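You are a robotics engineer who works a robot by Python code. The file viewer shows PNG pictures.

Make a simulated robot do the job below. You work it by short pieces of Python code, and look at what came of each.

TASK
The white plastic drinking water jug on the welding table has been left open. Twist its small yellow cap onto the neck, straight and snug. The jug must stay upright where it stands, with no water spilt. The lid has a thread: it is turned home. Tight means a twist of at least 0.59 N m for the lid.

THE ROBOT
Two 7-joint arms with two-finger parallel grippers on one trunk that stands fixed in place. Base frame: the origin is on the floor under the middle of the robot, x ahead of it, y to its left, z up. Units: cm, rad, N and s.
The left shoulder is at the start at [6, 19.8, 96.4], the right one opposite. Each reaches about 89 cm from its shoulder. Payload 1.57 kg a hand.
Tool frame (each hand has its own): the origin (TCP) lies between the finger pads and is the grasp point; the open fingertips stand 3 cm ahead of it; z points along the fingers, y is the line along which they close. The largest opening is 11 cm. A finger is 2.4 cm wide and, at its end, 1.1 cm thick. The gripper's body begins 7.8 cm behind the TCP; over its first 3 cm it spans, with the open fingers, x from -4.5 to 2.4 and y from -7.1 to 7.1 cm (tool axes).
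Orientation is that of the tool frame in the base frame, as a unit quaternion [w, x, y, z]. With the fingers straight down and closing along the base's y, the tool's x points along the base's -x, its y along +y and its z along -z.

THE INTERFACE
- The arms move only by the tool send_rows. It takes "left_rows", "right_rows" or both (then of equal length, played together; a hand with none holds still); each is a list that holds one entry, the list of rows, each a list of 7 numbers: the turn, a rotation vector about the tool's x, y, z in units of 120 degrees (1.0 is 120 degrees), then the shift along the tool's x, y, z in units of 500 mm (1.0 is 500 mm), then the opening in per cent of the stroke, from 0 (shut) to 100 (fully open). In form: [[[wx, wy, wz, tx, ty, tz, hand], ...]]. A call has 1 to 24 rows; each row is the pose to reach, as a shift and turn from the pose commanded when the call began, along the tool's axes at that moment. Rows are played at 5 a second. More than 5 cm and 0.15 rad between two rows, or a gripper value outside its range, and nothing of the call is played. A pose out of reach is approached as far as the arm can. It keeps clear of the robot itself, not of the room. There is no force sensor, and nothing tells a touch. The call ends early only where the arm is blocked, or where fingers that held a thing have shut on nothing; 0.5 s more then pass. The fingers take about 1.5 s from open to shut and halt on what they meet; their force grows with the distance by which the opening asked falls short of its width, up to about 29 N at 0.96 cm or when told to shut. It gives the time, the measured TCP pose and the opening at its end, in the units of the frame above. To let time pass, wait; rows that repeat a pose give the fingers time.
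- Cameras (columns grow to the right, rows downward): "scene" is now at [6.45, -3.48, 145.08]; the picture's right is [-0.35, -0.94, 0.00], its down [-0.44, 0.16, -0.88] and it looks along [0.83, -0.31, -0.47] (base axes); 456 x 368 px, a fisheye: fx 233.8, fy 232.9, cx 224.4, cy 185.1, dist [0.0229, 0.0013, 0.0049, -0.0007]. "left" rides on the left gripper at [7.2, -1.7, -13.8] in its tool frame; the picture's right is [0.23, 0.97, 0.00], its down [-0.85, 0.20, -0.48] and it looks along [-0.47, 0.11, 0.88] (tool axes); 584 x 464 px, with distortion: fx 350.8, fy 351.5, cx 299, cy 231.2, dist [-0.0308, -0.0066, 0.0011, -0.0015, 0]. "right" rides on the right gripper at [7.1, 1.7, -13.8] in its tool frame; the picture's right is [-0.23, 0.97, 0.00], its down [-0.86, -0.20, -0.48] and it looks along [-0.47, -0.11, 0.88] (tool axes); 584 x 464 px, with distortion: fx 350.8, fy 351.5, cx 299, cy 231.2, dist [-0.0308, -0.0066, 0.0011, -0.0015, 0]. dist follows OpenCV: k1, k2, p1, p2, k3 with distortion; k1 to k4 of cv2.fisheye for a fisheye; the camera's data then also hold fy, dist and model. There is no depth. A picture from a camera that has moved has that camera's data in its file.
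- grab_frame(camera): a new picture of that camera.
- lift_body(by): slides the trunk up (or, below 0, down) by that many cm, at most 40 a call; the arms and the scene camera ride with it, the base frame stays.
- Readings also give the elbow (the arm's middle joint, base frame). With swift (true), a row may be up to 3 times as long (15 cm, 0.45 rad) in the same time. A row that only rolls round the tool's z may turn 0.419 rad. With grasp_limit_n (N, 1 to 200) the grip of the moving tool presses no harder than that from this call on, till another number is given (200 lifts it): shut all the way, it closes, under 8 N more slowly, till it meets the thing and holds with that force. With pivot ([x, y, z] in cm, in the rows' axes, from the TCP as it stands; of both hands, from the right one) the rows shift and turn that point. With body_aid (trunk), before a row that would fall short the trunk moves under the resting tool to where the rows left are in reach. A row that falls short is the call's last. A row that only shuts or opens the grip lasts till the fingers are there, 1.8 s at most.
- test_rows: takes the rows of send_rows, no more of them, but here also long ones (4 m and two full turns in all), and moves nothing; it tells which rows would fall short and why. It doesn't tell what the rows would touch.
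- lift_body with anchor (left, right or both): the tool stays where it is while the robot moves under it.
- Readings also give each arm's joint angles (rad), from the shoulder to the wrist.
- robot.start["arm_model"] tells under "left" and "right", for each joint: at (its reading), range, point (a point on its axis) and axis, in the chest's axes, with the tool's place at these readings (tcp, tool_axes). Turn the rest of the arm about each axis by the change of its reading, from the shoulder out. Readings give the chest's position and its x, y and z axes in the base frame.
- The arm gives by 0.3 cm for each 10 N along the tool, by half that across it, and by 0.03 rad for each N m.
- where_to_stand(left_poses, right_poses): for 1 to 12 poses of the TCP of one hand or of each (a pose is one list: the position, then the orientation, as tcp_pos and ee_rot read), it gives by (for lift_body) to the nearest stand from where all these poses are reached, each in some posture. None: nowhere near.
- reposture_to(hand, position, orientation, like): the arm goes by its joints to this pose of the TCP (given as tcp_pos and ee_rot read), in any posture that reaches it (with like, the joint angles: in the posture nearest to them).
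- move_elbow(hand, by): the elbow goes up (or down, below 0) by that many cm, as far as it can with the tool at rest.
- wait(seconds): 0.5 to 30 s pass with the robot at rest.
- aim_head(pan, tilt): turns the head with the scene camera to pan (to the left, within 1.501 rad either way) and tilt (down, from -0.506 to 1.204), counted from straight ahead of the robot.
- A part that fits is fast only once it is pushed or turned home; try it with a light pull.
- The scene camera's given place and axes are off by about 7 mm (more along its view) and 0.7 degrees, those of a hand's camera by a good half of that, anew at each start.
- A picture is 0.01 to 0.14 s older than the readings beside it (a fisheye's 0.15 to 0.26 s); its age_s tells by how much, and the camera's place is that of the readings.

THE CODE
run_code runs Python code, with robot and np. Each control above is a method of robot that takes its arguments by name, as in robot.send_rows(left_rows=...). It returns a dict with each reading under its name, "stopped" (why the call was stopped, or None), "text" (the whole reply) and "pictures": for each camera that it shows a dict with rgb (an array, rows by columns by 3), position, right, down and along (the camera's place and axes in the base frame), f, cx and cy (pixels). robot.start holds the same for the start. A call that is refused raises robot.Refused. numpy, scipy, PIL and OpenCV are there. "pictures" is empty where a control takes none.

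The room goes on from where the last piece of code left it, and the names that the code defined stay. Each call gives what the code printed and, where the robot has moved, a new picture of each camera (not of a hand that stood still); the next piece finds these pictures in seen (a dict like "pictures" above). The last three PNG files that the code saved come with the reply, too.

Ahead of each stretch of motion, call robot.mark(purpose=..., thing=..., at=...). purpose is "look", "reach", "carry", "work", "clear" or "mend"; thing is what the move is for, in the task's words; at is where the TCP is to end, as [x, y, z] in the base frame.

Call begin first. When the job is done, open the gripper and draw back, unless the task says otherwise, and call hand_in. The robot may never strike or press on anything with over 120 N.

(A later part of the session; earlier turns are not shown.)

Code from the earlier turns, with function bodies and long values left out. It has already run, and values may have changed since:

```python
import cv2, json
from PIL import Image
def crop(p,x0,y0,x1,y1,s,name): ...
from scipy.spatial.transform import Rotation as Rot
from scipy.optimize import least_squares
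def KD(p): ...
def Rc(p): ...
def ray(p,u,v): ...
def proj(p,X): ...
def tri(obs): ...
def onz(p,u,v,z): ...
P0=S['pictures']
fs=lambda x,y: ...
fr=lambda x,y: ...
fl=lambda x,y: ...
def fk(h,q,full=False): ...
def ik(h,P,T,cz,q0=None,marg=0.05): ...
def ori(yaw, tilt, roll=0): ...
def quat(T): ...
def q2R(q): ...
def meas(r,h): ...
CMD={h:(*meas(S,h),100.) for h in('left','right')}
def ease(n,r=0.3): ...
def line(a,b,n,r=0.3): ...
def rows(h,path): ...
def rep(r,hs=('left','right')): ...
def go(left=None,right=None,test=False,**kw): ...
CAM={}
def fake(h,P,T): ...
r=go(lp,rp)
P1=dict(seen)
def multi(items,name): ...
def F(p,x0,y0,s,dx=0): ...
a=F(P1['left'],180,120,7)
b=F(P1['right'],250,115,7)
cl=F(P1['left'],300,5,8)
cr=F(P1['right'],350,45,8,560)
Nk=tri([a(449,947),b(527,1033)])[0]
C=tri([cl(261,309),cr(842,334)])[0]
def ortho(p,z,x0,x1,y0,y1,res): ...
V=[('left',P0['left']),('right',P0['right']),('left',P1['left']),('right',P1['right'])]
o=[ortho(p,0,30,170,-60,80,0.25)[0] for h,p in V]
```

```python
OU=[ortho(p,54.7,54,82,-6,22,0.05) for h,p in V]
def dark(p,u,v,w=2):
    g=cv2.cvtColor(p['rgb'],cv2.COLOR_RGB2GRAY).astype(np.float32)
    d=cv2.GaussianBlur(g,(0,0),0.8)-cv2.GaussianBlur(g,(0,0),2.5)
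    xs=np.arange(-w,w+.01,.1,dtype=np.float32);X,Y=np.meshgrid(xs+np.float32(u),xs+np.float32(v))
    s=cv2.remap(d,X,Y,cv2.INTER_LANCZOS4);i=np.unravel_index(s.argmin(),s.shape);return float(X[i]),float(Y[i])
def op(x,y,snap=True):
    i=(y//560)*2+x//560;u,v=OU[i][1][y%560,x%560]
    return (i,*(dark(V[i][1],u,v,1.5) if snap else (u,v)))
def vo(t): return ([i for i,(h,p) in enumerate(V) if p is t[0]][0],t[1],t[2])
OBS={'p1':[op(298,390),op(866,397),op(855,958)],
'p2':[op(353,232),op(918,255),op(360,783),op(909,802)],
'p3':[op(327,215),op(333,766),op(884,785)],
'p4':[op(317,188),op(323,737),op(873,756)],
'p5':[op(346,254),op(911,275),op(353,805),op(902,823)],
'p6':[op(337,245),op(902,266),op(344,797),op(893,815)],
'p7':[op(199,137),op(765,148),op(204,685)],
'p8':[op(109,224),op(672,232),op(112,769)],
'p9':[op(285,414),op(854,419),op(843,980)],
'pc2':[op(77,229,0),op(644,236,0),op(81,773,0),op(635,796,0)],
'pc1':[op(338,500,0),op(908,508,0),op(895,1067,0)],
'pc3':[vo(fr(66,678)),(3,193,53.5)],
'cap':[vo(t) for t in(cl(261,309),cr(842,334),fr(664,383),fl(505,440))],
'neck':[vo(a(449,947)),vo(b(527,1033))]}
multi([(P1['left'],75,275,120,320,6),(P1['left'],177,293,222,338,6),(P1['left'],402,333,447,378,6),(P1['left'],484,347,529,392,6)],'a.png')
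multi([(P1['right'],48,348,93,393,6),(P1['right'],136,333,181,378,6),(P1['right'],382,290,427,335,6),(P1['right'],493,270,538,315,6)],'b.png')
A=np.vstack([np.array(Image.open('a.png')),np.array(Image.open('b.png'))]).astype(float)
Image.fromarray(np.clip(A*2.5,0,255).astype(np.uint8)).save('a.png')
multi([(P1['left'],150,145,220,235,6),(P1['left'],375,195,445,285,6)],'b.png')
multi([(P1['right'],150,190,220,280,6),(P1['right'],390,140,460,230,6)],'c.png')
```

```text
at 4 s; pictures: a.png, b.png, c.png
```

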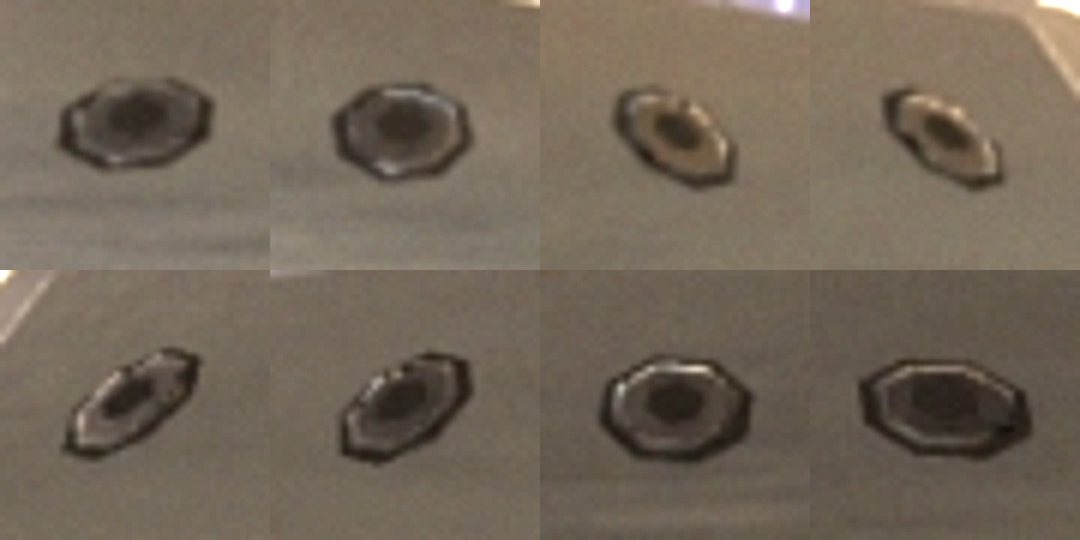

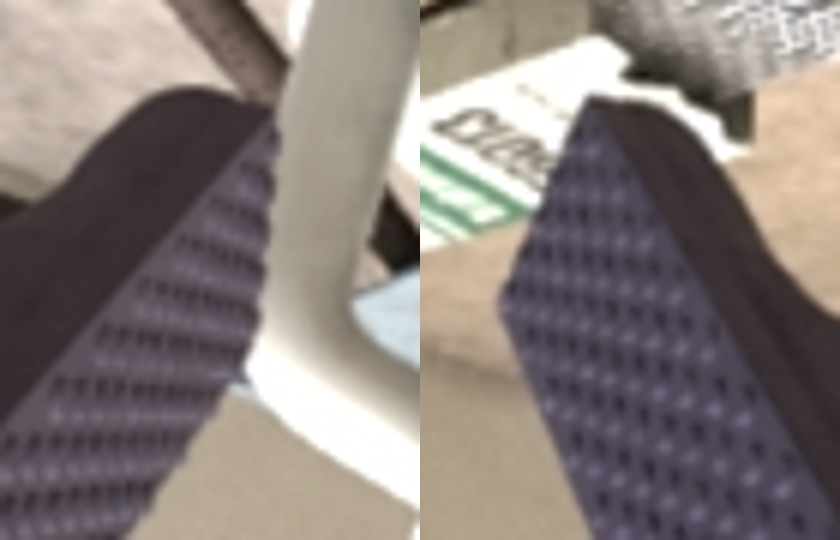

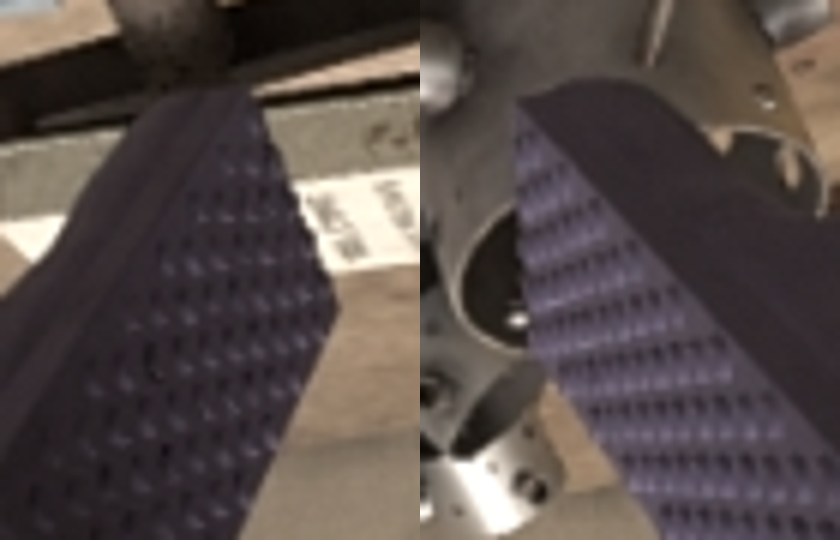

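```python
def px(x0,y0,s,x,y): return np.array([x0+x/s-.5,y0+y/s-.5])
BOLT={'left':np.array([px(75,275,6,136,124),px(177,293,6,133,131),px(402,333,6,136,137),px(484,347,6,133,138)]),
'right':np.array([px(48,348,6,132,134),px(136,333,6,135,138),px(382,290,6,136,139),px(493,270,6,135,139)])}
TIP={'left':np.array([px(150,145,6,277,110),px(150,145,6,250,360),px(375,195,6,168,98),px(375,195,6,78,308)]),
'right':np.array([px(150,190,6,255,92),px(150,190,6,340,305),px(390,140,6,97,100),px(390,140,6,115,355)])}
def toolpose(h,p):
    T=Rc(p)@np.linalg.inv(CAM[h][1]);U,_,Vt=np.linalg.svd(T);T=U@Vt;return p['position']-T@CAM[h][0],T
def mk(h,P,T,e,base=None):
    p=dict(base or P0[h]);p['position']=P+T@(CAM[h][0]+e[:3]);R=T@Rot.from_rotvec(e[3:]).as_matrix()@CAM[h][1];p['right'],p['down'],p['along']=R.T;return p
def BA(verbose=True):
    global EX,VC,PT,ZP,TP
    names=list(OBS);nv=len(V);tp=[toolpose(h,p) for h,p in V]
    X0=np.array([tri([(V[i][1],u,v) for i,u,v in OBS[n]])[0] for n in names])
    x0=np.r_[np.zeros(12+6*nv),54.7,2.4,5.5,3.3,-8.7,1.2,5.5,3,X0.ravel()]
    k=12+6*nv
    per=[[(j,u,v) for j,n in enumerate(names) for ii,u,v in OBS[n] if ii==i] for i in range(nv)]
    def un(x):
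        E={'left':x[:6],'right':x[6:12]};cams=[]
        for i,(h,p) in enumerate(V):
            d=x[12+6*i:18+6*i];cams.append(mk(h,tp[i][0]+d[:3],Rot.from_rotvec(d[3:]).as_matrix()@tp[i][1],E[h],p))
        return E,cams,x[k],x[k+1:k+8],x[k+8:].reshape(-1,3)
    def f(x,parts=False):
        E,cams,zp,t,X=un(x);r=[]
        for i in range(nv):
            A=np.array(per[i]);r.append(((proj(cams[i],X[A[:,0].astype(int)])-A[:,1:])/0.5).ravel())
        for h in E:
            c=mk(h,np.zeros(3),np.eye(3),E[h])
            r.append(((proj(c,[[t[0],-t[1],t[3]],[t[0],-t[2],t[3]],[t[0],t[2],t[3]],[t[0],t[1],t[3]]])-BOLT[h])/0.7).ravel())
            r.append(((proj(c,[[t[4],-t[5],t[6]],[-t[4],-t[5],t[6]],[t[4],t[5],t[6]],[-t[4],t[5],t[6]]])-TIP[h])/1.2).ravel())
        if parts:return r
        for h in E:r.append(E[h]/np.r_[[.25]*3,[.0045]*3])
        r.append((x[12:k].reshape(-1,6)/np.r_[[.05]*3,[.0015]*3]).ravel())
        r.append((t[4:]-[1.2,5.5,3])/0.07)
        r.append(np.array([(X[j,2]-zp)/0.03 for j,n in enumerate(names) if n[0]=='p']))
        return np.concatenate(r)
    s=least_squares(f,x0,loss='soft_l1',f_scale=2,x_scale='jac')
    EX,VC,ZP,TP,X=un(s.x);PT=dict(zip(names,X))
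    for h in EX:print(h,EX[h][:3],np.degrees(EX[h][3:]))
    print('zp',ZP,'tool',TP,'cost',s.cost);D=s.x[12:k].reshape(-1,6).copy();D[:,3:]*=57.3;print(D)
    for n in names:
        if n[0] not in 'pq':print(n,PT[n])
    for r in f(s.x,True):print(np.round(r,1) if verbose else (len(r)//2,round(float(np.sqrt(np.mean(r**2))),2)))
BA()
```

```text
left [ 0.48  0.19 -0.19] [ 0.62  0.12 -0.29]
right [ 0.19 -0.08  0.09] [-0.2  -0.2  -0.15]
zp 55.155469593849226 tool [ 2.36  4.56  2.5  -8.69  1.15  5.56  2.98] cost 73.22207070928302
[[ 0.03  0.01  0.01  0.02 -0.06 -0.01]
 [-0.    0.01  0.01  0.06  0.    0.01]
 [-0.05 -0.01 -0.02 -0.02  0.1  -0.02]
 [ 0.02 -0.    0.   -0.01 -0.07  0.  ]]
cap [66.96  9.17 57.14]
neck [74.9  -0.57 80.46]
[-0.6  0.1 -0.1 -0.6  0.  -0.1 -0.3 -0.1  0.9 -0.7  0.7 -1.8 -0.3  0.3
  0.1  0.4  1.3  5.6 -0.4  0.7 -0.8 -0.2 -0.3  0.4]
[ 0.5 -0.9  0.7  8.4 -4.3  5.7 -1.4  5.7  0.4 -1.   0.  -0.4 -2.1 -1.5
  0.6 -0.6  1.9 -0.   0.4 -2.5  0.8 -0.4]
[-0.4 -0.7 -0.1  0.1  0.3 -0.1  0.5 -0.7  0.4 -0.3 -0.2  0.6 -0.2  0.
 -0.5 -0.6 -0.1 -0.1 -0.   0.7]
[-0.5  0.3  0.5 -0.3  0.1  0.2 -0.  -0.1  1.2  0.2  0.8  0.1 -0.  -0.3
 -0.2  1.  -0.5 -0.5 -0.9  0.9 -0.5 -0.3  0.1 -0.7]
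[ 0.1  0.1 -0.1  0.1 -0.1 -0.1  0.3 -0.2]
[ 0.2  0.6  0.5 -0.4 -0.3 -0.2 -0.1  0.3]
[ 0.  -0.2  0.  -0.2  0.1  0.3 -0.   0. ]
[-0.8 -1.2  0.2  0.2 -0.3  0.2  0.3 -0.1]
at 4 s; pictures: none, as the robot has not moved
```

```python
def prune(th=1.6):
    for n in list(OBS):
        keep=[o for o in OBS[n] if np.linalg.norm(proj(VC[o[0]],PT[n])[0]-o[1:])<th]
        if len(keep)<len(OBS[n]):print('drop',n,len(OBS[n])-len(keep))
        if len(keep)>=2:OBS[n]=keep
        else:del OBS[n]
prune();BA(False)
cv=lambda t:(VC[vo(t)[0]],t[1],t[2])
for n,o in dict(hfoot=[a(235,180),b(343,140)],hmid=[a(178,350),b(385,380)],hbend=[a(145,570),b(428,600)],htop=[a(325,715),b(475,800)]).items():print(n,tri([cv(t) for t in o]))
C=PT['cap']
print('cap d',np.linalg.norm(onz(*cv(cl(101,305)),C[2])-onz(*cv(cl(422,312)),C[2])))
for hh in (1.8,2,2.2):print(hh,np.linalg.norm((onz(*cv(cl(283,68)),C[2]-hh)-C)[:2]),np.linalg.norm((onz(*cv(cr(805,148)),C[2]-hh)-C)[:2]))
print('handle w',np.linalg.norm(onz(*cv(b(307,390)),72)-onz(*cv(b(463,368)),72)))
print('neck base',[(z,np.linalg.norm((onz(*cv(a(475,820)),z)-PT['neck'])[:2])) for z in (79,78.7,78.4)])
o=[ortho(VC[i],ZP,60,88,-14,14,0.05)[0] for i in range(4)]
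Image.fromarray(np.vstack([np.hstack(o[:2]),np.hstack(o[2:])])).save('a.png')
```

```text
drop p2 1
drop p5 1
drop p6 1
drop p9 1
left [ 0.49  0.16 -0.24] [ 0.58  0.17 -0.37]
right [ 0.18 -0.05  0.03] [-0.14 -0.08 -0.08]
zp 54.98685689083857 tool [ 2.31  4.61  2.53 -8.69  1.15  5.58  2.98] cost 18.71144442370154
[[ 0.02 -0.    0.01  0.   -0.06 -0.01]
 [-0.    0.03 -0.    0.08  0.03 -0.01]
 [-0.05 -0.01 -0.02 -0.03  0.1   0.  ]
 [ 0.03 -0.02  0.01 -0.02 -0.09 -0.02]]
cap [66.97  9.18 57.04]
neck [74.98 -0.58 80.41]
(11, 0.37)
(8, 0.61)
(10, 0.29)
(12, 0.43)
(4, 0.07)
(4, 0.37)
(4, 0.14)
(4, 0.5)
hfoot (array([70.09, -5.54, 67.67]), [[-0.3, -1.8], [-0.5, 2.0]])
hmid (array([70.05, -5.42, 71.7 ]), [[0.1, 0.6], [0.1, -0.7]])
hbend (array([70.41, -5.16, 75.5 ]), [[-0.1, -1.7], [-0.3, 1.8]])
htop (array([72.89, -2.64, 77.21]), [[-0.0, 0.6], [0.1, -0.6]])
cap d 4.654582347552548
1.8 2.44057103831222 2.60050413623679
2 2.3096261020805504 2.3768073665304787
2.2 2.1787517098353018 2.15348215080777
handle w 2.3718006860643177
neck base [(79, np.float64(2.313028709028992)), (78.7, np.float64(1.555844993380329)), (78.4, np.float64(0.7991730377539727))]
at 4 s; pictures: a.png
```

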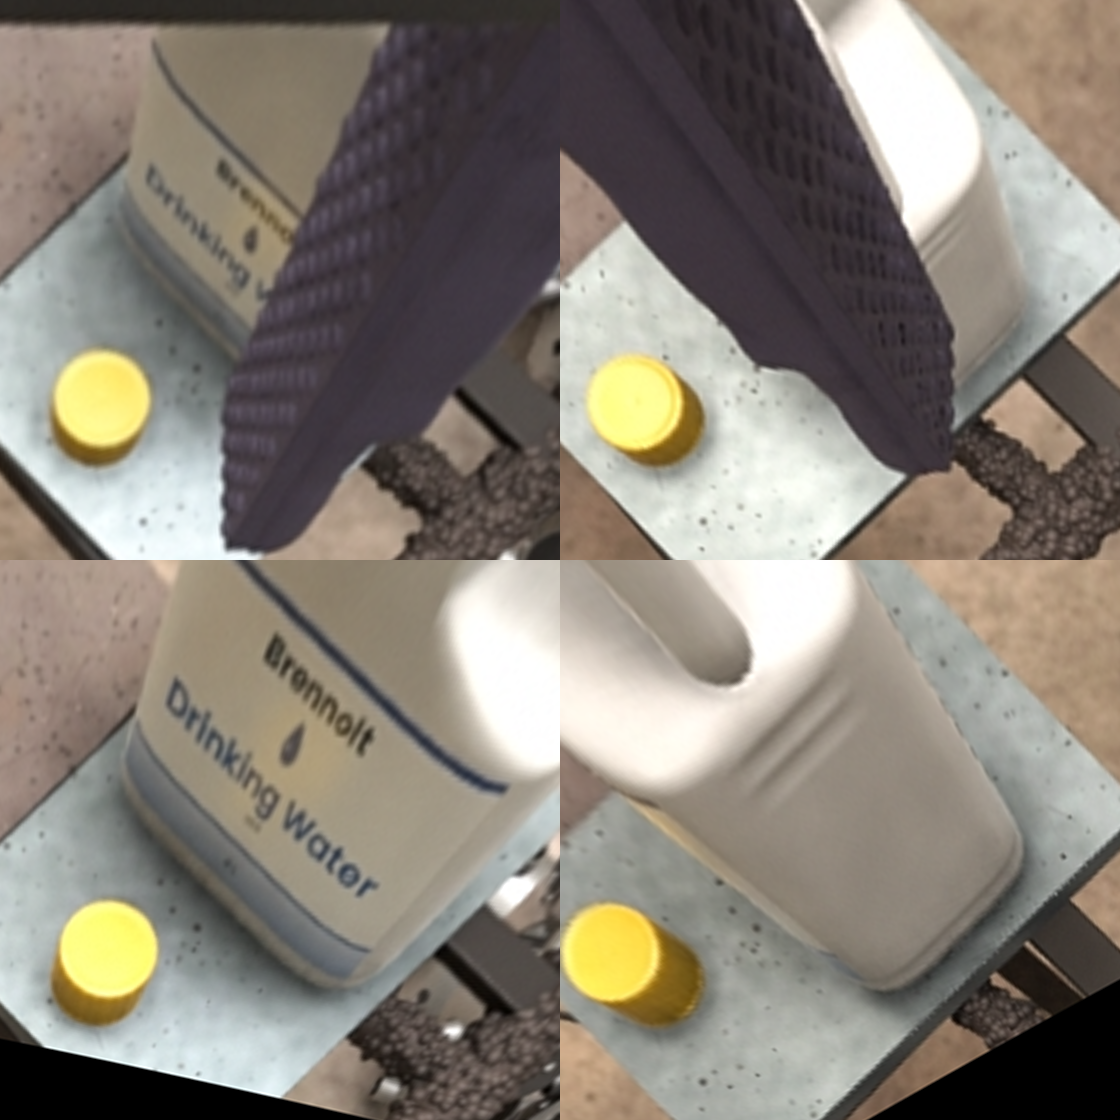

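```python
N=PT['neck'].copy();C=PT['cap'].copy()
print('recess corner',tri([cv(a(578,180)),cv(b(735,325))]))
def grip(xy,zlow,yaw,tilt,g,ahead=0.05):
    T=ori(yaw,tilt);f=np.array([np.cos(np.radians(yaw)),np.sin(np.radians(yaw)),0])
    return (np.array([xy[0],xy[1],zlow])-ahead*f-T@np.array([1.2,0,3.0]),T,g)
for cz in (96.3,101):
  for tilt in (25,30,35,40):
    out=[];q=np.array(r['left_joint angles'])
    for yaw in range(-80,60,10):
        P,T,_=grip(N,79.1,yaw,tilt,0)
        q1,e=ik('left',P,T,cz,q)
        if e<0.1: out.append((yaw,round(q1[3],2).item(),round(q1[5],2).item()));q=q1
    print(cz,tilt,out)
```

```text
recess corner (array([69.27,  1.92, 69.46]), [[0.1, 0.8], [0.2, -0.7]])
96.3 25 [(-50, 0.52, 1.11), (-40, 0.68, 0.99), (-30, 0.77, 0.92), (-20, 0.8, 0.89), (-10, 0.8, 0.9), (0, 0.75, 0.94), (10, 0.65, 1.03), (20, 0.43, 1.17)]
96.3 30 [(-60, 0.56, 1.09), (-50, 0.78, 0.92), (-40, 0.9, 0.8), (-30, 0.98, 0.73), (-20, 1.01, 0.69), (-10, 1.01, 0.7), (0, 0.96, 0.75), (10, 0.87, 0.83), (20, 0.73, 0.96), (30, 0.44, 1.17)]
96.3 35 [(-70, 0.34, 1.23), (-60, 0.76, 0.94), (-50, 0.95, 0.76), (-40, 1.07, 0.63), (-30, 1.14, 0.55), (-20, 1.17, 0.51), (-10, 1.17, 0.51), (0, 1.12, 0.57), (10, 1.04, 0.67), (20, 0.9, 0.81), (30, 0.68, 1.0)]
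96.3 40 [(-70, 0.58, 1.08), (-60, 0.89, 0.82), (-50, 1.07, 0.63), (-40, 1.19, 0.48), (-30, 1.27, 0.38), (-20, 1.3, 0.33), (-10, 1.3, 0.34), (0, 1.25, 0.41), (10, 1.16, 0.52), (20, 1.03, 0.68), (30, 0.82, 0.89), (40, 0.4, 1.2)]
101 25 [(-50, 0.6, 1.01), (-40, 0.74, 0.89), (-30, 0.81, 0.83), (-20, 0.85, 0.79), (-10, 0.84, 0.8), (0, 0.8, 0.84), (10, 0.7, 0.92), (20, 0.53, 1.05)]
101 30 [(-60, 0.62, 1.0), (-50, 0.82, 0.83), (-40, 0.94, 0.71), (-30, 1.01, 0.63), (-20, 1.04, 0.6), (-10, 1.03, 0.6), (0, 0.99, 0.65), (10, 0.91, 0.74), (20, 0.77, 0.87), (30, 0.53, 1.06)]
101 35 [(-70, 0.43, 1.13), (-60, 0.79, 0.86), (-50, 0.97, 0.68), (-40, 1.09, 0.55), (-30, 1.16, 0.46), (-20, 1.19, 0.41), (-10, 1.19, 0.42), (0, 1.14, 0.48), (10, 1.06, 0.58), (20, 0.92, 0.73), (30, 0.71, 0.92)]
101 40 [(-70, 0.61, 1.01), (-60, 0.91, 0.75), (-50, 1.08, 0.56), (-40, 1.21, 0.4), (-30, 1.28, 0.3), (-20, 1.31, 0.24), (-10, 1.31, 0.25), (0, 1.26, 0.33), (10, 1.18, 0.45), (20, 1.04, 0.62), (30, 0.84, 0.82), (40, 0.45, 1.12)]
at 4 s; pictures: none, as the robot has not moved
```

```python
TILT=35
G=grip(C,ZP+0.35,-10,TILT,66.)
pre=(G[0]-4.5*G[1][:,2],G[1],66.)
lp=line(CMD['left'],pre,11)
t=go(lp+line(pre,G,4),test=True)
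if 'every row is in reach' in t['text']:
    robot.mark(purpose='reach',thing='yellow cap',at=G[0].tolist())
    r=go(lp)
```

```text
every row is in reach
left t 6.3 pos [63.68  9.67 62.22] dpos [ 0.02 -0.09  0.05] drot(deg,base) [ 0.01 -0.05  0.02] open 7.26 q [-0.419, 1.066, -0.436, 1.758, -0.129, -0.187, 0.154] elb [32.86, 14.29, 111.2]
stopped None chest [0.14, -0.09, 96.34]
at 6 s; pictures: scene, left
```

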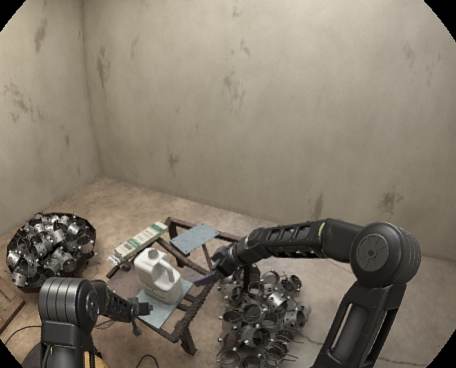

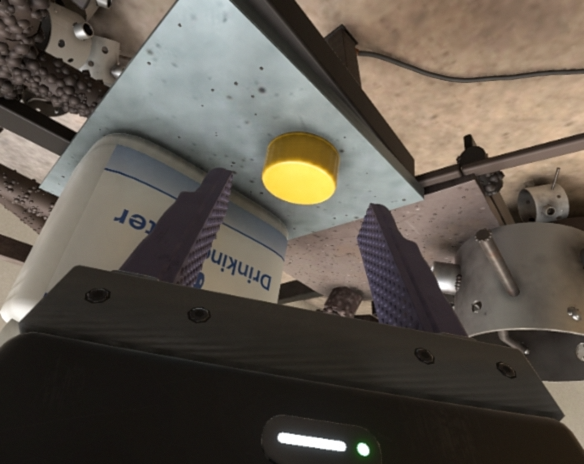

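```python
P2=dict(seen);P2['right']=robot.grab_frame(camera='right')['pictures']['right']
def cor(h,p): return mk(h,*toolpose(h,p),EX[h],p)
def circ(c,rad,n=48,R=np.eye(3)):
    t=np.linspace(0,2*np.pi,n,endpoint=False);return np.array(c)+np.c_[rad*np.cos(t),rad*np.sin(t),0*t]@R.T
def over(p,sets,x0,y0,x1,y1,s,gain=1):
    im=np.array(Image.fromarray(p['rgb']).crop((x0,y0,x1,y1)).resize(((x1-x0)*s,(y1-y0)*s),Image.BICUBIC))
    im=np.ascontiguousarray(np.clip(im*float(gain),0,255).astype(np.uint8))
    for X,col in zip(sets,[(255,0,0),(0,0,255),(0,200,0),(255,0,255),(0,255,255)]):
        for u,v in proj(p,X):cv2.circle(im,(int(round((u+.5-x0)*s)),int(round((v+.5-y0)*s))),2,col,-1)
    return im
c2=cor('left',P2['left'])
Image.fromarray(over(c2,[circ(C,2.33),circ([*C[:2],ZP],2.33),np.array([PT[n] for n in PT if n[0]=='p'])],190,40,440,240,5)).save('a.png')
Image.fromarray(P2['right']['rgb']).save('b.png')
```

```text
at 6 s; pictures: a.png, b.png
```

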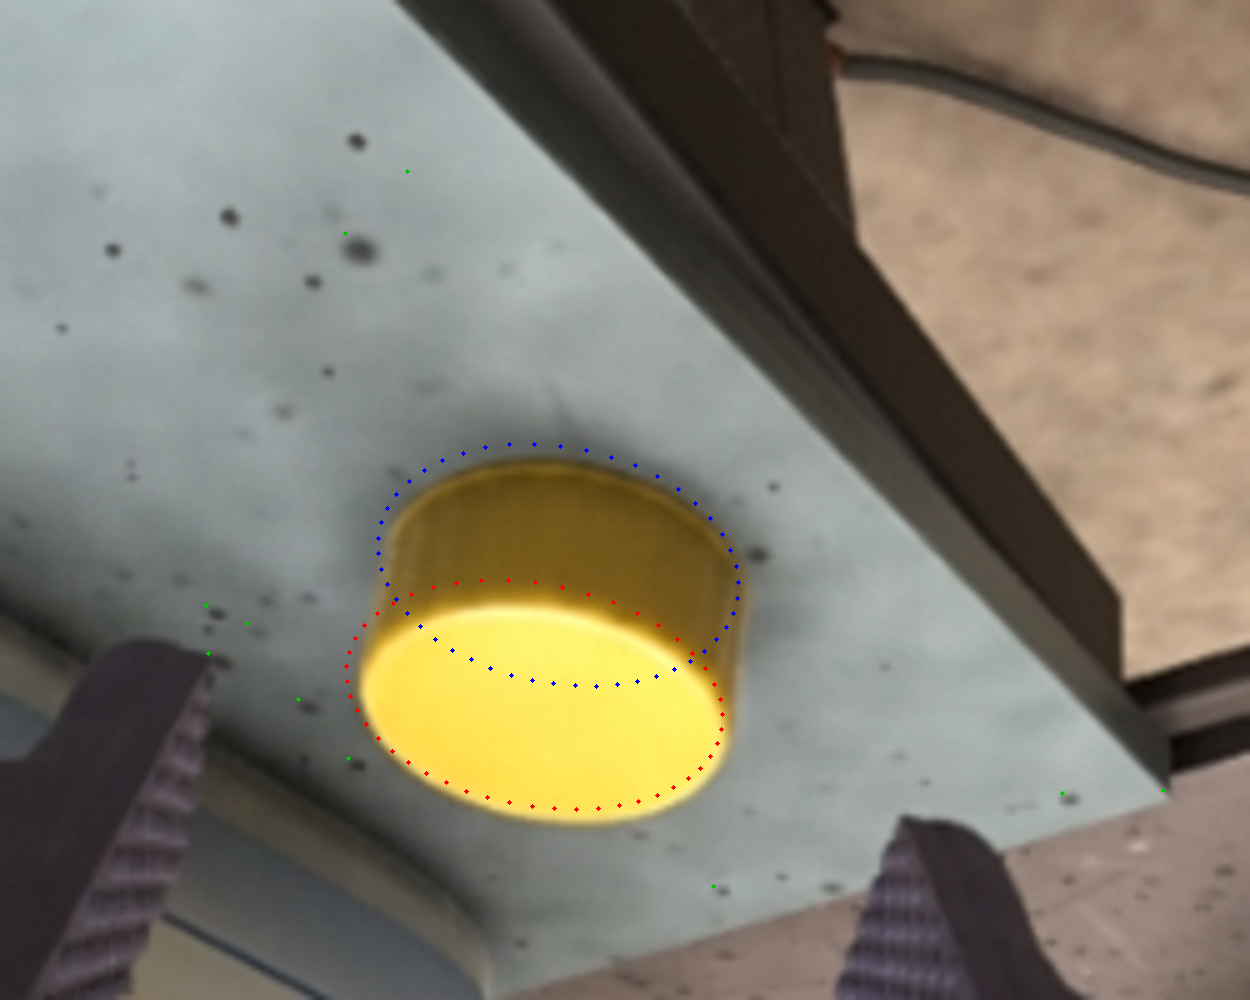

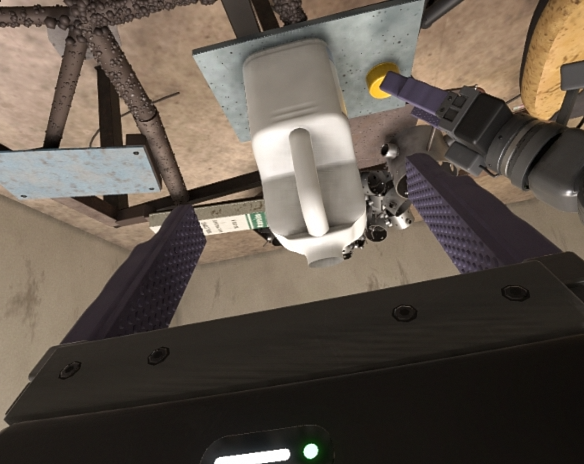

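```python
V.append(('left',P2['left']))
def o4(x,y,snap=True):
    u,v=px(190,40,5,x,y);return (4,*(dark(P2['left'],u,v,1) if snap else (u,v)))
for n,xy in dict(p1=(360,250),p2=(218,614),p3=(308,707),p4=(357,765),p6=(259,632),p7=(722,890),p8=(1069,799)).items():OBS[n].append(o4(*xy))
OBS['p3'][-1]=o4(308,707);
print({n:np.round((proj(c2,PT[n])[0]+.5-[190,40])*5) for n in PT})
```

```text
{'p1': array([345., 233.]), 'p2': array([208., 653.]), 'p3': array([298., 699.]), 'p4': array([348., 758.]), 'p5': array([206., 605.]), 'p6': array([247., 623.]), 'p7': array([713., 886.]), 'p8': array([1062.,  793.]), 'p9': array([407., 171.]), 'pc2': array([1163.,  790.]), 'pc1': array([  25., -360.]), 'pc3': array([-773.,  722.]), 'cap': array([533., 705.]), 'neck': array([-633., 2715.])}
at 6 s; pictures: none, as the robot has not moved
```

```python
OBS['p2'][-1]=o4(220,663,False);OBS['p5'].append(o4(218,614));OBS['pc2'].append(o4(1169,797,False));del OBS['p9']
OBS['cap'].append(o4(545,719,False))
BA(False)
C=PT['cap'].copy();N=PT['neck'].copy()
Image.fromarray(over(VC[4],[circ(C,2.3),circ([*C[:2],ZP],2.33),np.array([PT[n] for n in PT if n[0]=='p'])],240,110,360,220,8)).save('a.png')
```

```text
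left [ 0.56  0.11 -0.3 ] [ 0.45  0.06 -0.4 ]
right [ 0.26 -0.02 -0.02] [-0.12 -0.22 -0.08]
zp 55.002127838035456 tool [ 2.28  4.69  2.58 -8.66  1.16  5.6   2.99] cost 21.431306488789616
[[ 0.02  0.01  0.01  0.01 -0.06  0.  ]
 [-0.01  0.05  0.    0.13  0.04 -0.  ]
 [-0.03  0.02 -0.01  0.01  0.07  0.03]
 [ 0.05 -0.01  0.02 -0.02 -0.13 -0.02]
 [-0.03 -0.06 -0.02  0.01 -0.   -0.03]]
cap [67.05  9.29 57.1 ]
neck [75.05 -0.51 80.48]
(11, 0.37)
(7, 0.62)
(10, 0.31)
(11, 0.37)
(10, 0.22)
(4, 0.22)
(4, 0.38)
(4, 0.18)
(4, 0.56)
at 6 s; pictures: a.png
```

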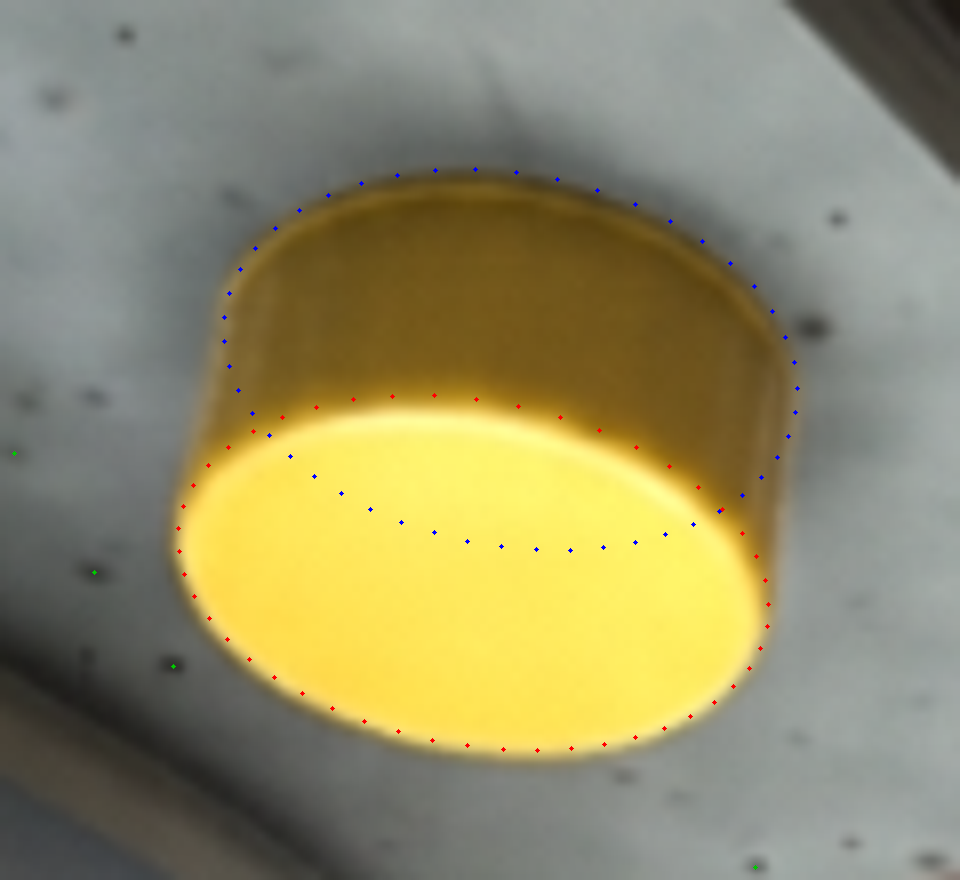

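```python
G=grip(C+[0.02,0.08,0],ZP+0.3,-10,TILT,66.)
lp=line(CMD['left'],G,5)+[(G[0],G[1],0.)]
robot.mark(purpose='reach',thing='yellow cap',at=G[0].tolist())
r=go(lp);RG=r
print(r['text'])
```

```text
left t 9.0 pos [66.21  9.38 58.73] dpos [-0.09 -0.12  0.28] drot(deg,base) [ 0.12 -0.06  0.06] open 4.67 q [-0.354, 1.196, -0.407, 1.592, -0.133, -0.164, 0.155] elb [34.66, 14.36, 107.41]
stopped None chest [0.27, -0.19, 96.36]
time: 9.0
left_tcp_pos: [66.21, 9.38, 58.73]
left_ee_rot: [0.3, 0.083, 0.95, -0.025]
left_opening: 4.67
left_joint angles: [-0.354, 1.196, -0.407, 1.592, -0.133, -0.164, 0.155]
left_elbow: [34.66, 14.36, 107.41]
right_tcp_pos: [56.96, -18.15, 85.08]
right_ee_rot: [0.332, -0.356, 0.863, 0.134]
right_opening: 11.01
right_joint angles: [0.496, 0.293, 0.368, 1.998, 0.398, 0.429, -1.37]
right_elbow: [17.38, -33.83, 121.7]
left joints allow a turn about the tool's z of: [5.061, -5.411]
trunk travel left (down, up): [-41.2, 17.8]
chest position: [0.27, -0.19, 96.36]
chest axes: [[1.0, 0.0, -0.0021], [0.0, 1.0, 0.0007], [0.0021, -0.0007, 1.0]]
head pan, tilt: [-0.361, 0.487]
at 9 s; pictures: scene, left
```

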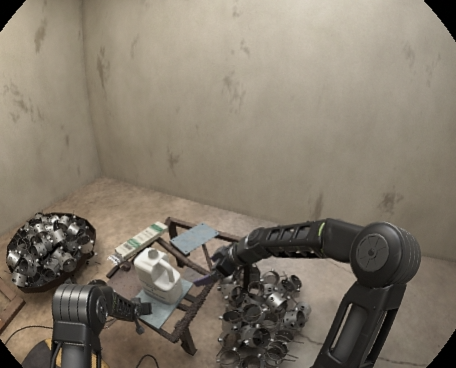

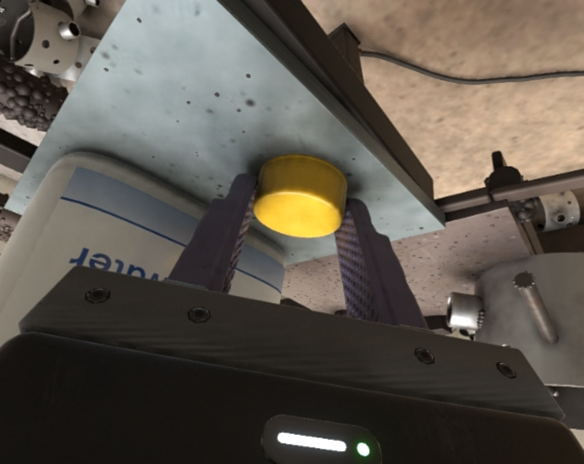

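```python
P3=dict(seen);P3['right']=robot.grab_frame(camera='right')['pictures']['right']
def avg(cam,n=5):
    ps=[robot.grab_frame(camera=cam)['pictures'][cam] for i in range(n)]
    p=dict(ps[-1]);p['rgb']=np.mean([q['rgb'] for q in ps],0).round().astype(np.uint8);return p
c3=cor('left',P3['left']);r3=cor('right',P3['right'])
P,T=meas(RG,'left')
tips=np.array([P+T@np.array([x,y,3]) for x in(1.2,-1.2) for y in(-2.35,2.35)]);print(tips)
pp=np.array([PT[n] for n in PT if n[0]=='p'])
Image.fromarray(over(c3,[circ(C,2.3),circ([*C[:2],ZP],2.33),pp,tips],210,90,390,260,6)).save('a.png')
Image.fromarray(over(r3,[circ(C,2.3),circ([*C[:2],ZP],2.33),pp,tips],340,35,440,135,9)).save('b.png')
```

```text
[[66.53  6.94 55.58]
 [67.35 11.57 55.59]
 [68.47  6.6  56.96]
 [69.28 11.23 56.97]]
at 9 s; pictures: a.png, b.png
```

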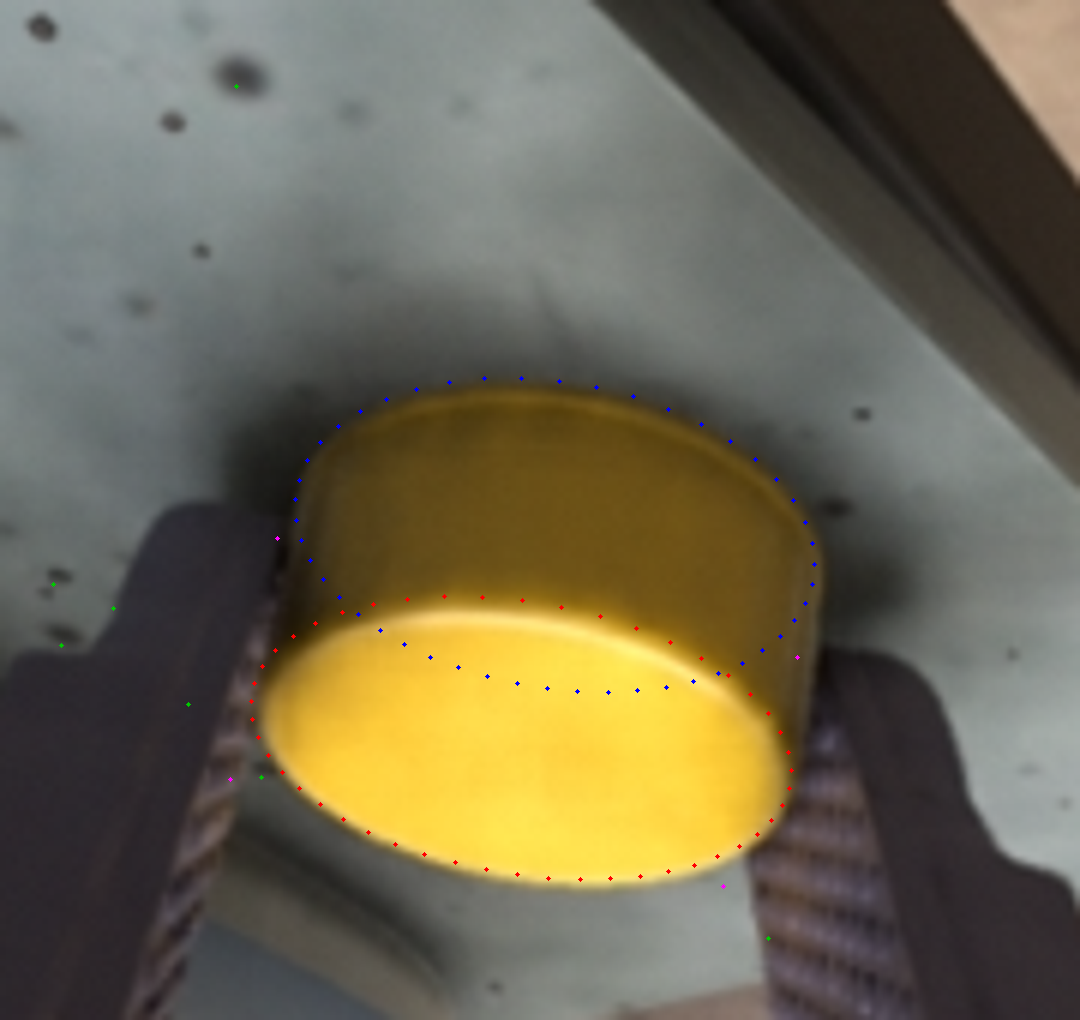

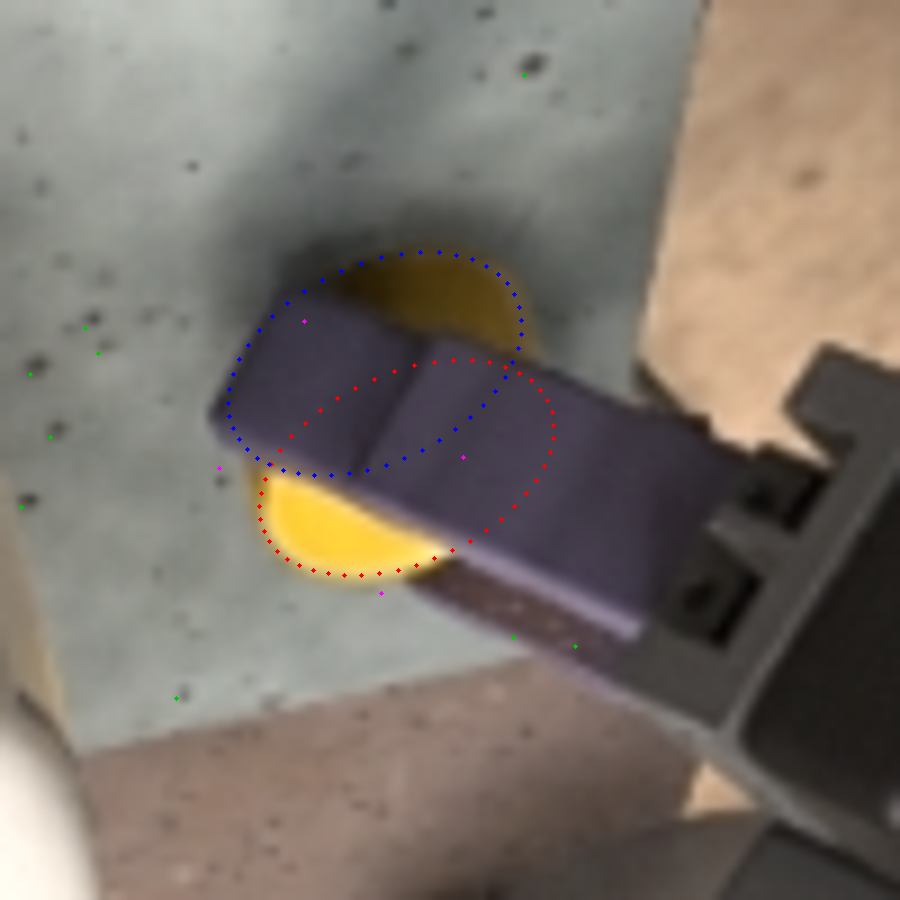

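```python
A3=avg('left')
def pnp(h,p,names,w=2.5):
    P,T=toolpose(h,p);c=mk(h,P,T,EX[h],p);X=np.array([PT[n] for n in names]);uv=np.array([dark(p,*q,w) for q in proj(c,X)])
    g=lambda d:mk(h,P+d[:3],Rot.from_rotvec(d[3:]).as_matrix()@T,EX[h],p)
    s=least_squares(lambda d:np.r_[((proj(g(d),X)-uv)/0.4).ravel(),d/np.r_[[.12]*3,[.002]*3]],np.zeros(6),loss='soft_l1')
    print('pnp',s.x[:3],np.degrees(s.x[3:]),s.fun[:-6]*0.4)
    return P+s.x[:3],Rot.from_rotvec(s.x[3:]).as_matrix()@T,g(s.x)
Pg,Tg,c3=pnp('left',A3,['p1','p2','p5','p8'])
print('vs cmd',Pg-G[0])
def yel(p):
    a=p['rgb'].astype(np.float32);return (a[...,0]-a[...,2])/(a[...,0]+a[...,2]+10)
def outline(p,c0,th=0.3,rmax=75,n=72):
    y=yel(p);o=[]
    for t in np.linspace(0,2*np.pi,n,endpoint=False):
        rr=np.arange(0,rmax,.1);u=(c0[0]+rr*np.cos(t)).astype(np.float32);v=(c0[1]+rr*np.sin(t)).astype(np.float32)
        s=cv2.remap(y,u[None],v[None],cv2.INTER_LINEAR)[0];i=np.where(s>th)[0]
        if len(i):o.append([u[i[-1]],v[i[-1]]])
    return np.array(o)
def capmodel(c,R,rad,H,b=0.15):
    z=R[:,2];return np.vstack([circ(c,rad,90,R),circ(c+z*(H-b),rad,90,R),circ(c+z*(H-.3*b),rad-.3*b,90,R),circ(c+z*H,rad-b,90,R)])
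def sil(cam,X,o):
    hl=cv2.convexHull(proj(cam,X).astype(np.float32));return np.array([cv2.pointPolygonTest(hl,(float(u),float(v)),True) for u,v in o])
O3=outline(A3,proj(c3,C-[0,0,1])[0],rmax=60)
s=least_squares(lambda x:sil(c3,capmodel(np.array([x[0],x[1],ZP]),np.eye(3),x[2],x[3]),O3),[C[0],C[1],2.33,2.1],diff_step=1e-4*np.array([1,7,30,30]),loss='soft_l1',f_scale=.5)
print(s.x,np.std(s.fun));CB=np.array([s.x[0],s.x[1],ZP]);RAD,HH=s.x[2:]
capT=Tg.T@(CB-Pg);axT=Tg.T@[0,0,1];print('cap bottom in tool',capT,axT,np.degrees(np.arctan2(-axT[0],-axT[2])))
def hold(bottom,yaw,g=0.,tilt=None):
    T=ori(yaw,TILT if tilt is None else tilt);return (np.array(bottom)-T@capT,T,g)
b0=G[0]+G[1]@capT;b1=N+[0,0,1.0]
ctrl=np.array([b0,b0+[-0.5,0.5,20],b0+[-0.5,0.5,31],[71,4.5,85],b1+[0,0,3],b1])
from math import comb
def bez(ctrl,n,r=0.25):
    k=len(ctrl)-1;t=np.linspace(0,1,400);B=sum(comb(k,i)*((1-t)**(k-i)*t**i)[:,None]*ctrl[i] for i in range(k+1))
    L=np.r_[0,np.cumsum(np.linalg.norm(np.diff(B,axis=0),axis=1))];e=ease(n,r)
    return np.array([np.interp(e*L[-1],L,B[:,j]) for j in range(3)]).T,e
B,e=bez(ctrl,16);print(B)
lp=[hold(bb,-10+10*max(0,(ee-.5)/.5)) for bb,ee in zip(B,e)]
t=go(lp,test=True)
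```

```text
pnp [ 0.03 -0.04  0.07] [-0.04 -0.04  0.01] [ 0.03 -0.18  0.39  0.57 -0.27  0.03 -0.12 -0.08]
vs cmd [-0.09 -0.02  0.22]
[67.19  9.29  2.3   2.25] 0.5798343035063408
cap bottom in tool [ 1.28 -0.02  3.57] [-0.57 -0.   -0.82] 34.977931411093564
[[67.27  9.32 55.19]
 [67.24  9.35 56.4 ]
 [67.19  9.4  58.42]
 [67.14  9.45 61.24]
 [67.11  9.47 64.48]
 [67.12  9.44 67.71]
 [67.21  9.32 70.94]
 [67.41  9.05 74.15]
 [67.81  8.54 77.31]
 [68.55  7.6  80.31]
 [69.85  5.97 82.74]
 [71.71  3.65 83.91]
 [73.46  1.46 83.73]
 [74.6   0.05 82.87]
 [75.01 -0.47 81.88]
 [75.05 -0.51 81.48]]
every row is in reach
at 9 s; pictures: scene
```

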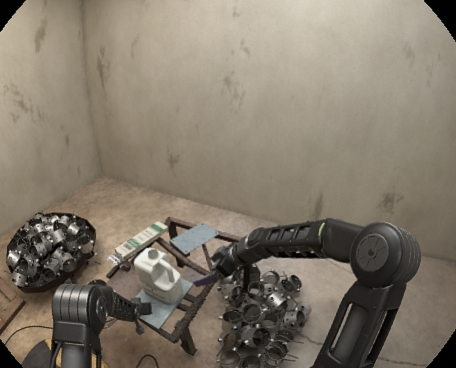

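```python
robot.mark(purpose='carry',thing='yellow cap',at=lp[-1][0].tolist())
r=go(lp);RH=r
A4=avg('left');B4=avg('right')
c4=cor('left',A4);r4=cor('right',B4)
P,T=toolpose('left',A4);cb=P+T@capT;print('cap bottom',cb,'neck',N)
Image.fromarray(over(c4,[circ(cb,2.33),circ(cb+[0,0,2.15],2.25),circ(N,2.05)],220,90,380,250,6)).save('a.png')
Image.fromarray(over(r4,[circ(cb,2.33),circ(cb+[0,0,2.15],2.25),circ(N,2.05)],280,225,370,315,10)).save('b.png')
```

```text
left t 12.5 pos [73.88 -0.68 85.41] dpos [-0.17 -0.19  0.26] drot(deg,base) [ 0.21 -0.28 -0.29] open 4.67 q [-0.714, 1.033, -0.595, 1.143, -0.084, 0.6, 0.438] elb [28.45, 8.74, 114.69]
stopped None chest [0.26, -0.21, 96.37]
cap bottom [74.94 -0.61 81.7 ] neck [75.05 -0.51 80.48]
at 13 s; pictures: scene, left, a.png, b.png
```

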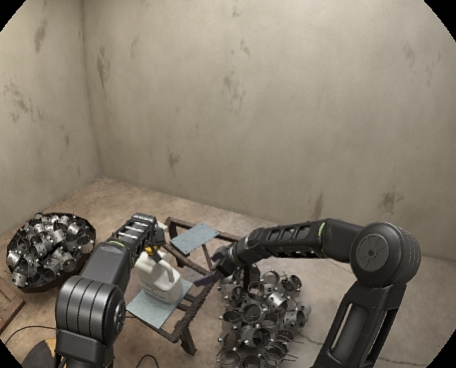

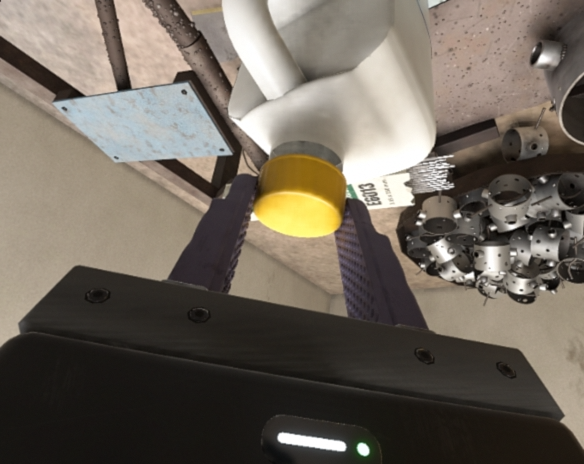

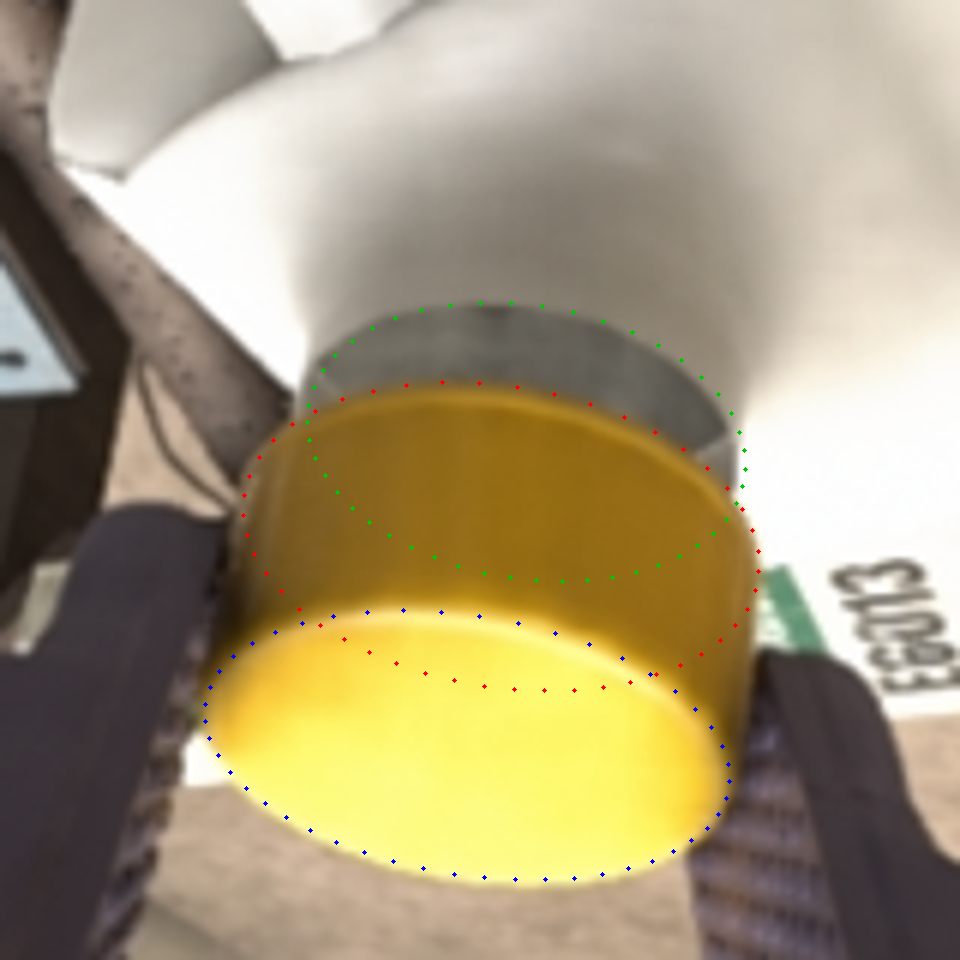

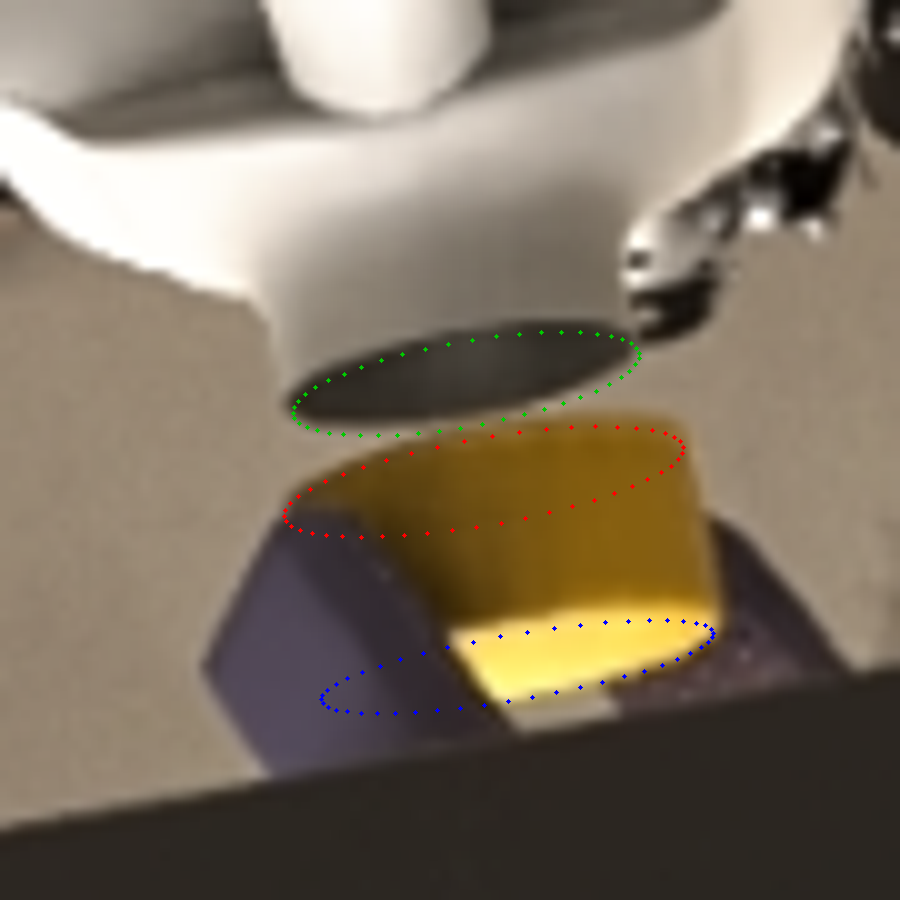

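```python
l_=lambda x,y:px(220,90,6,x,y);r_=lambda x,y:px(280,225,10,x,y)
nl=np.array([l_(*q) for q in[(308,375),(340,343),(385,319),(440,306),(500,304),(560,312),(620,331),(670,360),(710,395),(733,432),(738,470)]])
nr=np.array([r_(*q) for q in[(287,405),(320,376),(390,348),(470,328),(560,321),(620,331),(590,381),(500,409),(400,425),(320,424)]])
def cres(cam,c,rad,o):
    d=np.array([onz(cam,u,v,c[2]) for u,v in o]);e=d-c;e=c+e/np.linalg.norm(e,axis=1)[:,None]*rad
    return sil(cam,circ(c,rad,180),o)
s=least_squares(lambda x:np.r_[cres(c4,x[:3],x[3],nl),cres(r4,x[:3],x[3],nr)],np.r_[N,2.05],jac='3-point',diff_step=np.array([1e-4,1e-2,1e-4,3e-3]))
print('neck fit',s.x,s.fun)
n2=tri([(c4,*(proj(c4,N)[0]+[-1.2,0])),(r4,*(proj(r4,N)[0]+[-.5,-.9]))]);c2_=tri([(c4,*(proj(c4,cb)[0]+[-.3,.15])),(r4,*(proj(r4,cb)[0]+[.4,-1.3]))])
print(n2,c2_,c2_[0]-n2[0])
H=np.array([70.1,-5.4,72.3]);TH=ori(45,76);RGP=(H-0.8*TH[:,2],TH,55.)
ctrl=np.array([CMD['right'][0],RGP[0]-12*TH[:,2],RGP[0]-5*TH[:,2]])
B,e=bez(ctrl,10);rr=line(CMD['right'],RGP,10,0.25);rp=[(bb,t,g) for bb,(p,t,g) in zip(B,rr)]
t=go(None,rp+line(rp[-1],RGP,4),test=True)
```

```text
neck fit [75.21 -0.56 80.37  2.06] [-0.66 -0.13  0.02  0.18  0.29  0.26  0.2   0.34  0.06 -0.25 -0.22  0.81
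  0.39  0.02 -0.38 -0.51 -0.67  0.07  0.29  0.32  0.41]
(array([75.11, -0.55, 80.4 ]), [[0.5, -0.7], [-0.2, 0.3]]) (array([74.94, -0.59, 81.62]), [[0.9, -1.3], [-0.4, 0.6]]) [-0.18 -0.04  1.22]
every row is in reach
at 13 s; pictures: scene
```

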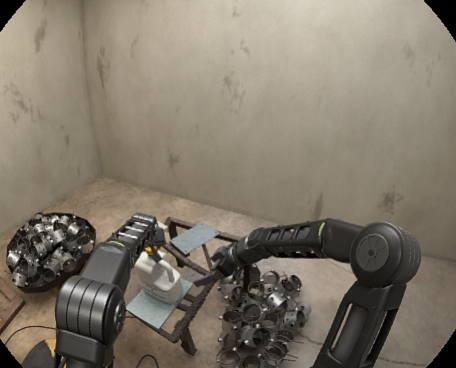

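```python
NK=np.array([75.15,-0.55,80.39])
P,T,_=CMD['left'];d=np.array([0.2,0.04,0])
lp=[(P+d*s+[0,0,-z],T,0.) for s,z in[(.6,.3),(1,.8),(1,1.25),(1,1.7),(1,2.05)]]
robot.mark(purpose='carry',thing='yellow cap',at=lp[-1][0].tolist())
r=go(lp)
def look(showr=True):
    global A5,B5,c5,r5
    A5=avg('left');B5=avg('right');c5=cor('left',A5);r5=cor('right',B5)
    P,T=toolpose('left',A5);cb=P+T@capT;print('cap bottom by hand',cb,'rel neck',cb-NK)
    Image.fromarray(over(c5,[circ(cb,2.33),circ(cb+[0,0,2.15],2.25),circ(NK-[0,0,1.5],2.05)],220,90,380,250,6)).save('a.png')
    if showr:Image.fromarray(over(r5,[circ(cb,2.33),circ(cb+[0,0,2.15],2.25),circ(NK-[0,0,1.5],2.05)],280,215,370,305,10)).save('b.png')
look()
```

```text
left t 13.8 pos [74.03 -0.71 83.83] dpos [-0.22 -0.26  0.73] drot(deg,base) [-0.11  0.09 -0.03] open 4.67 q [-0.696, 1.065, -0.59, 1.131, -0.077, 0.585, 0.447] elb [28.91, 8.41, 114.07]
stopped None chest [0.04, -0.07, 96.43]
cap bottom by hand [75.19 -0.52 80.13] rel neck [ 0.04  0.03 -0.26]
at 14 s; pictures: scene, left, a.png, b.png
```

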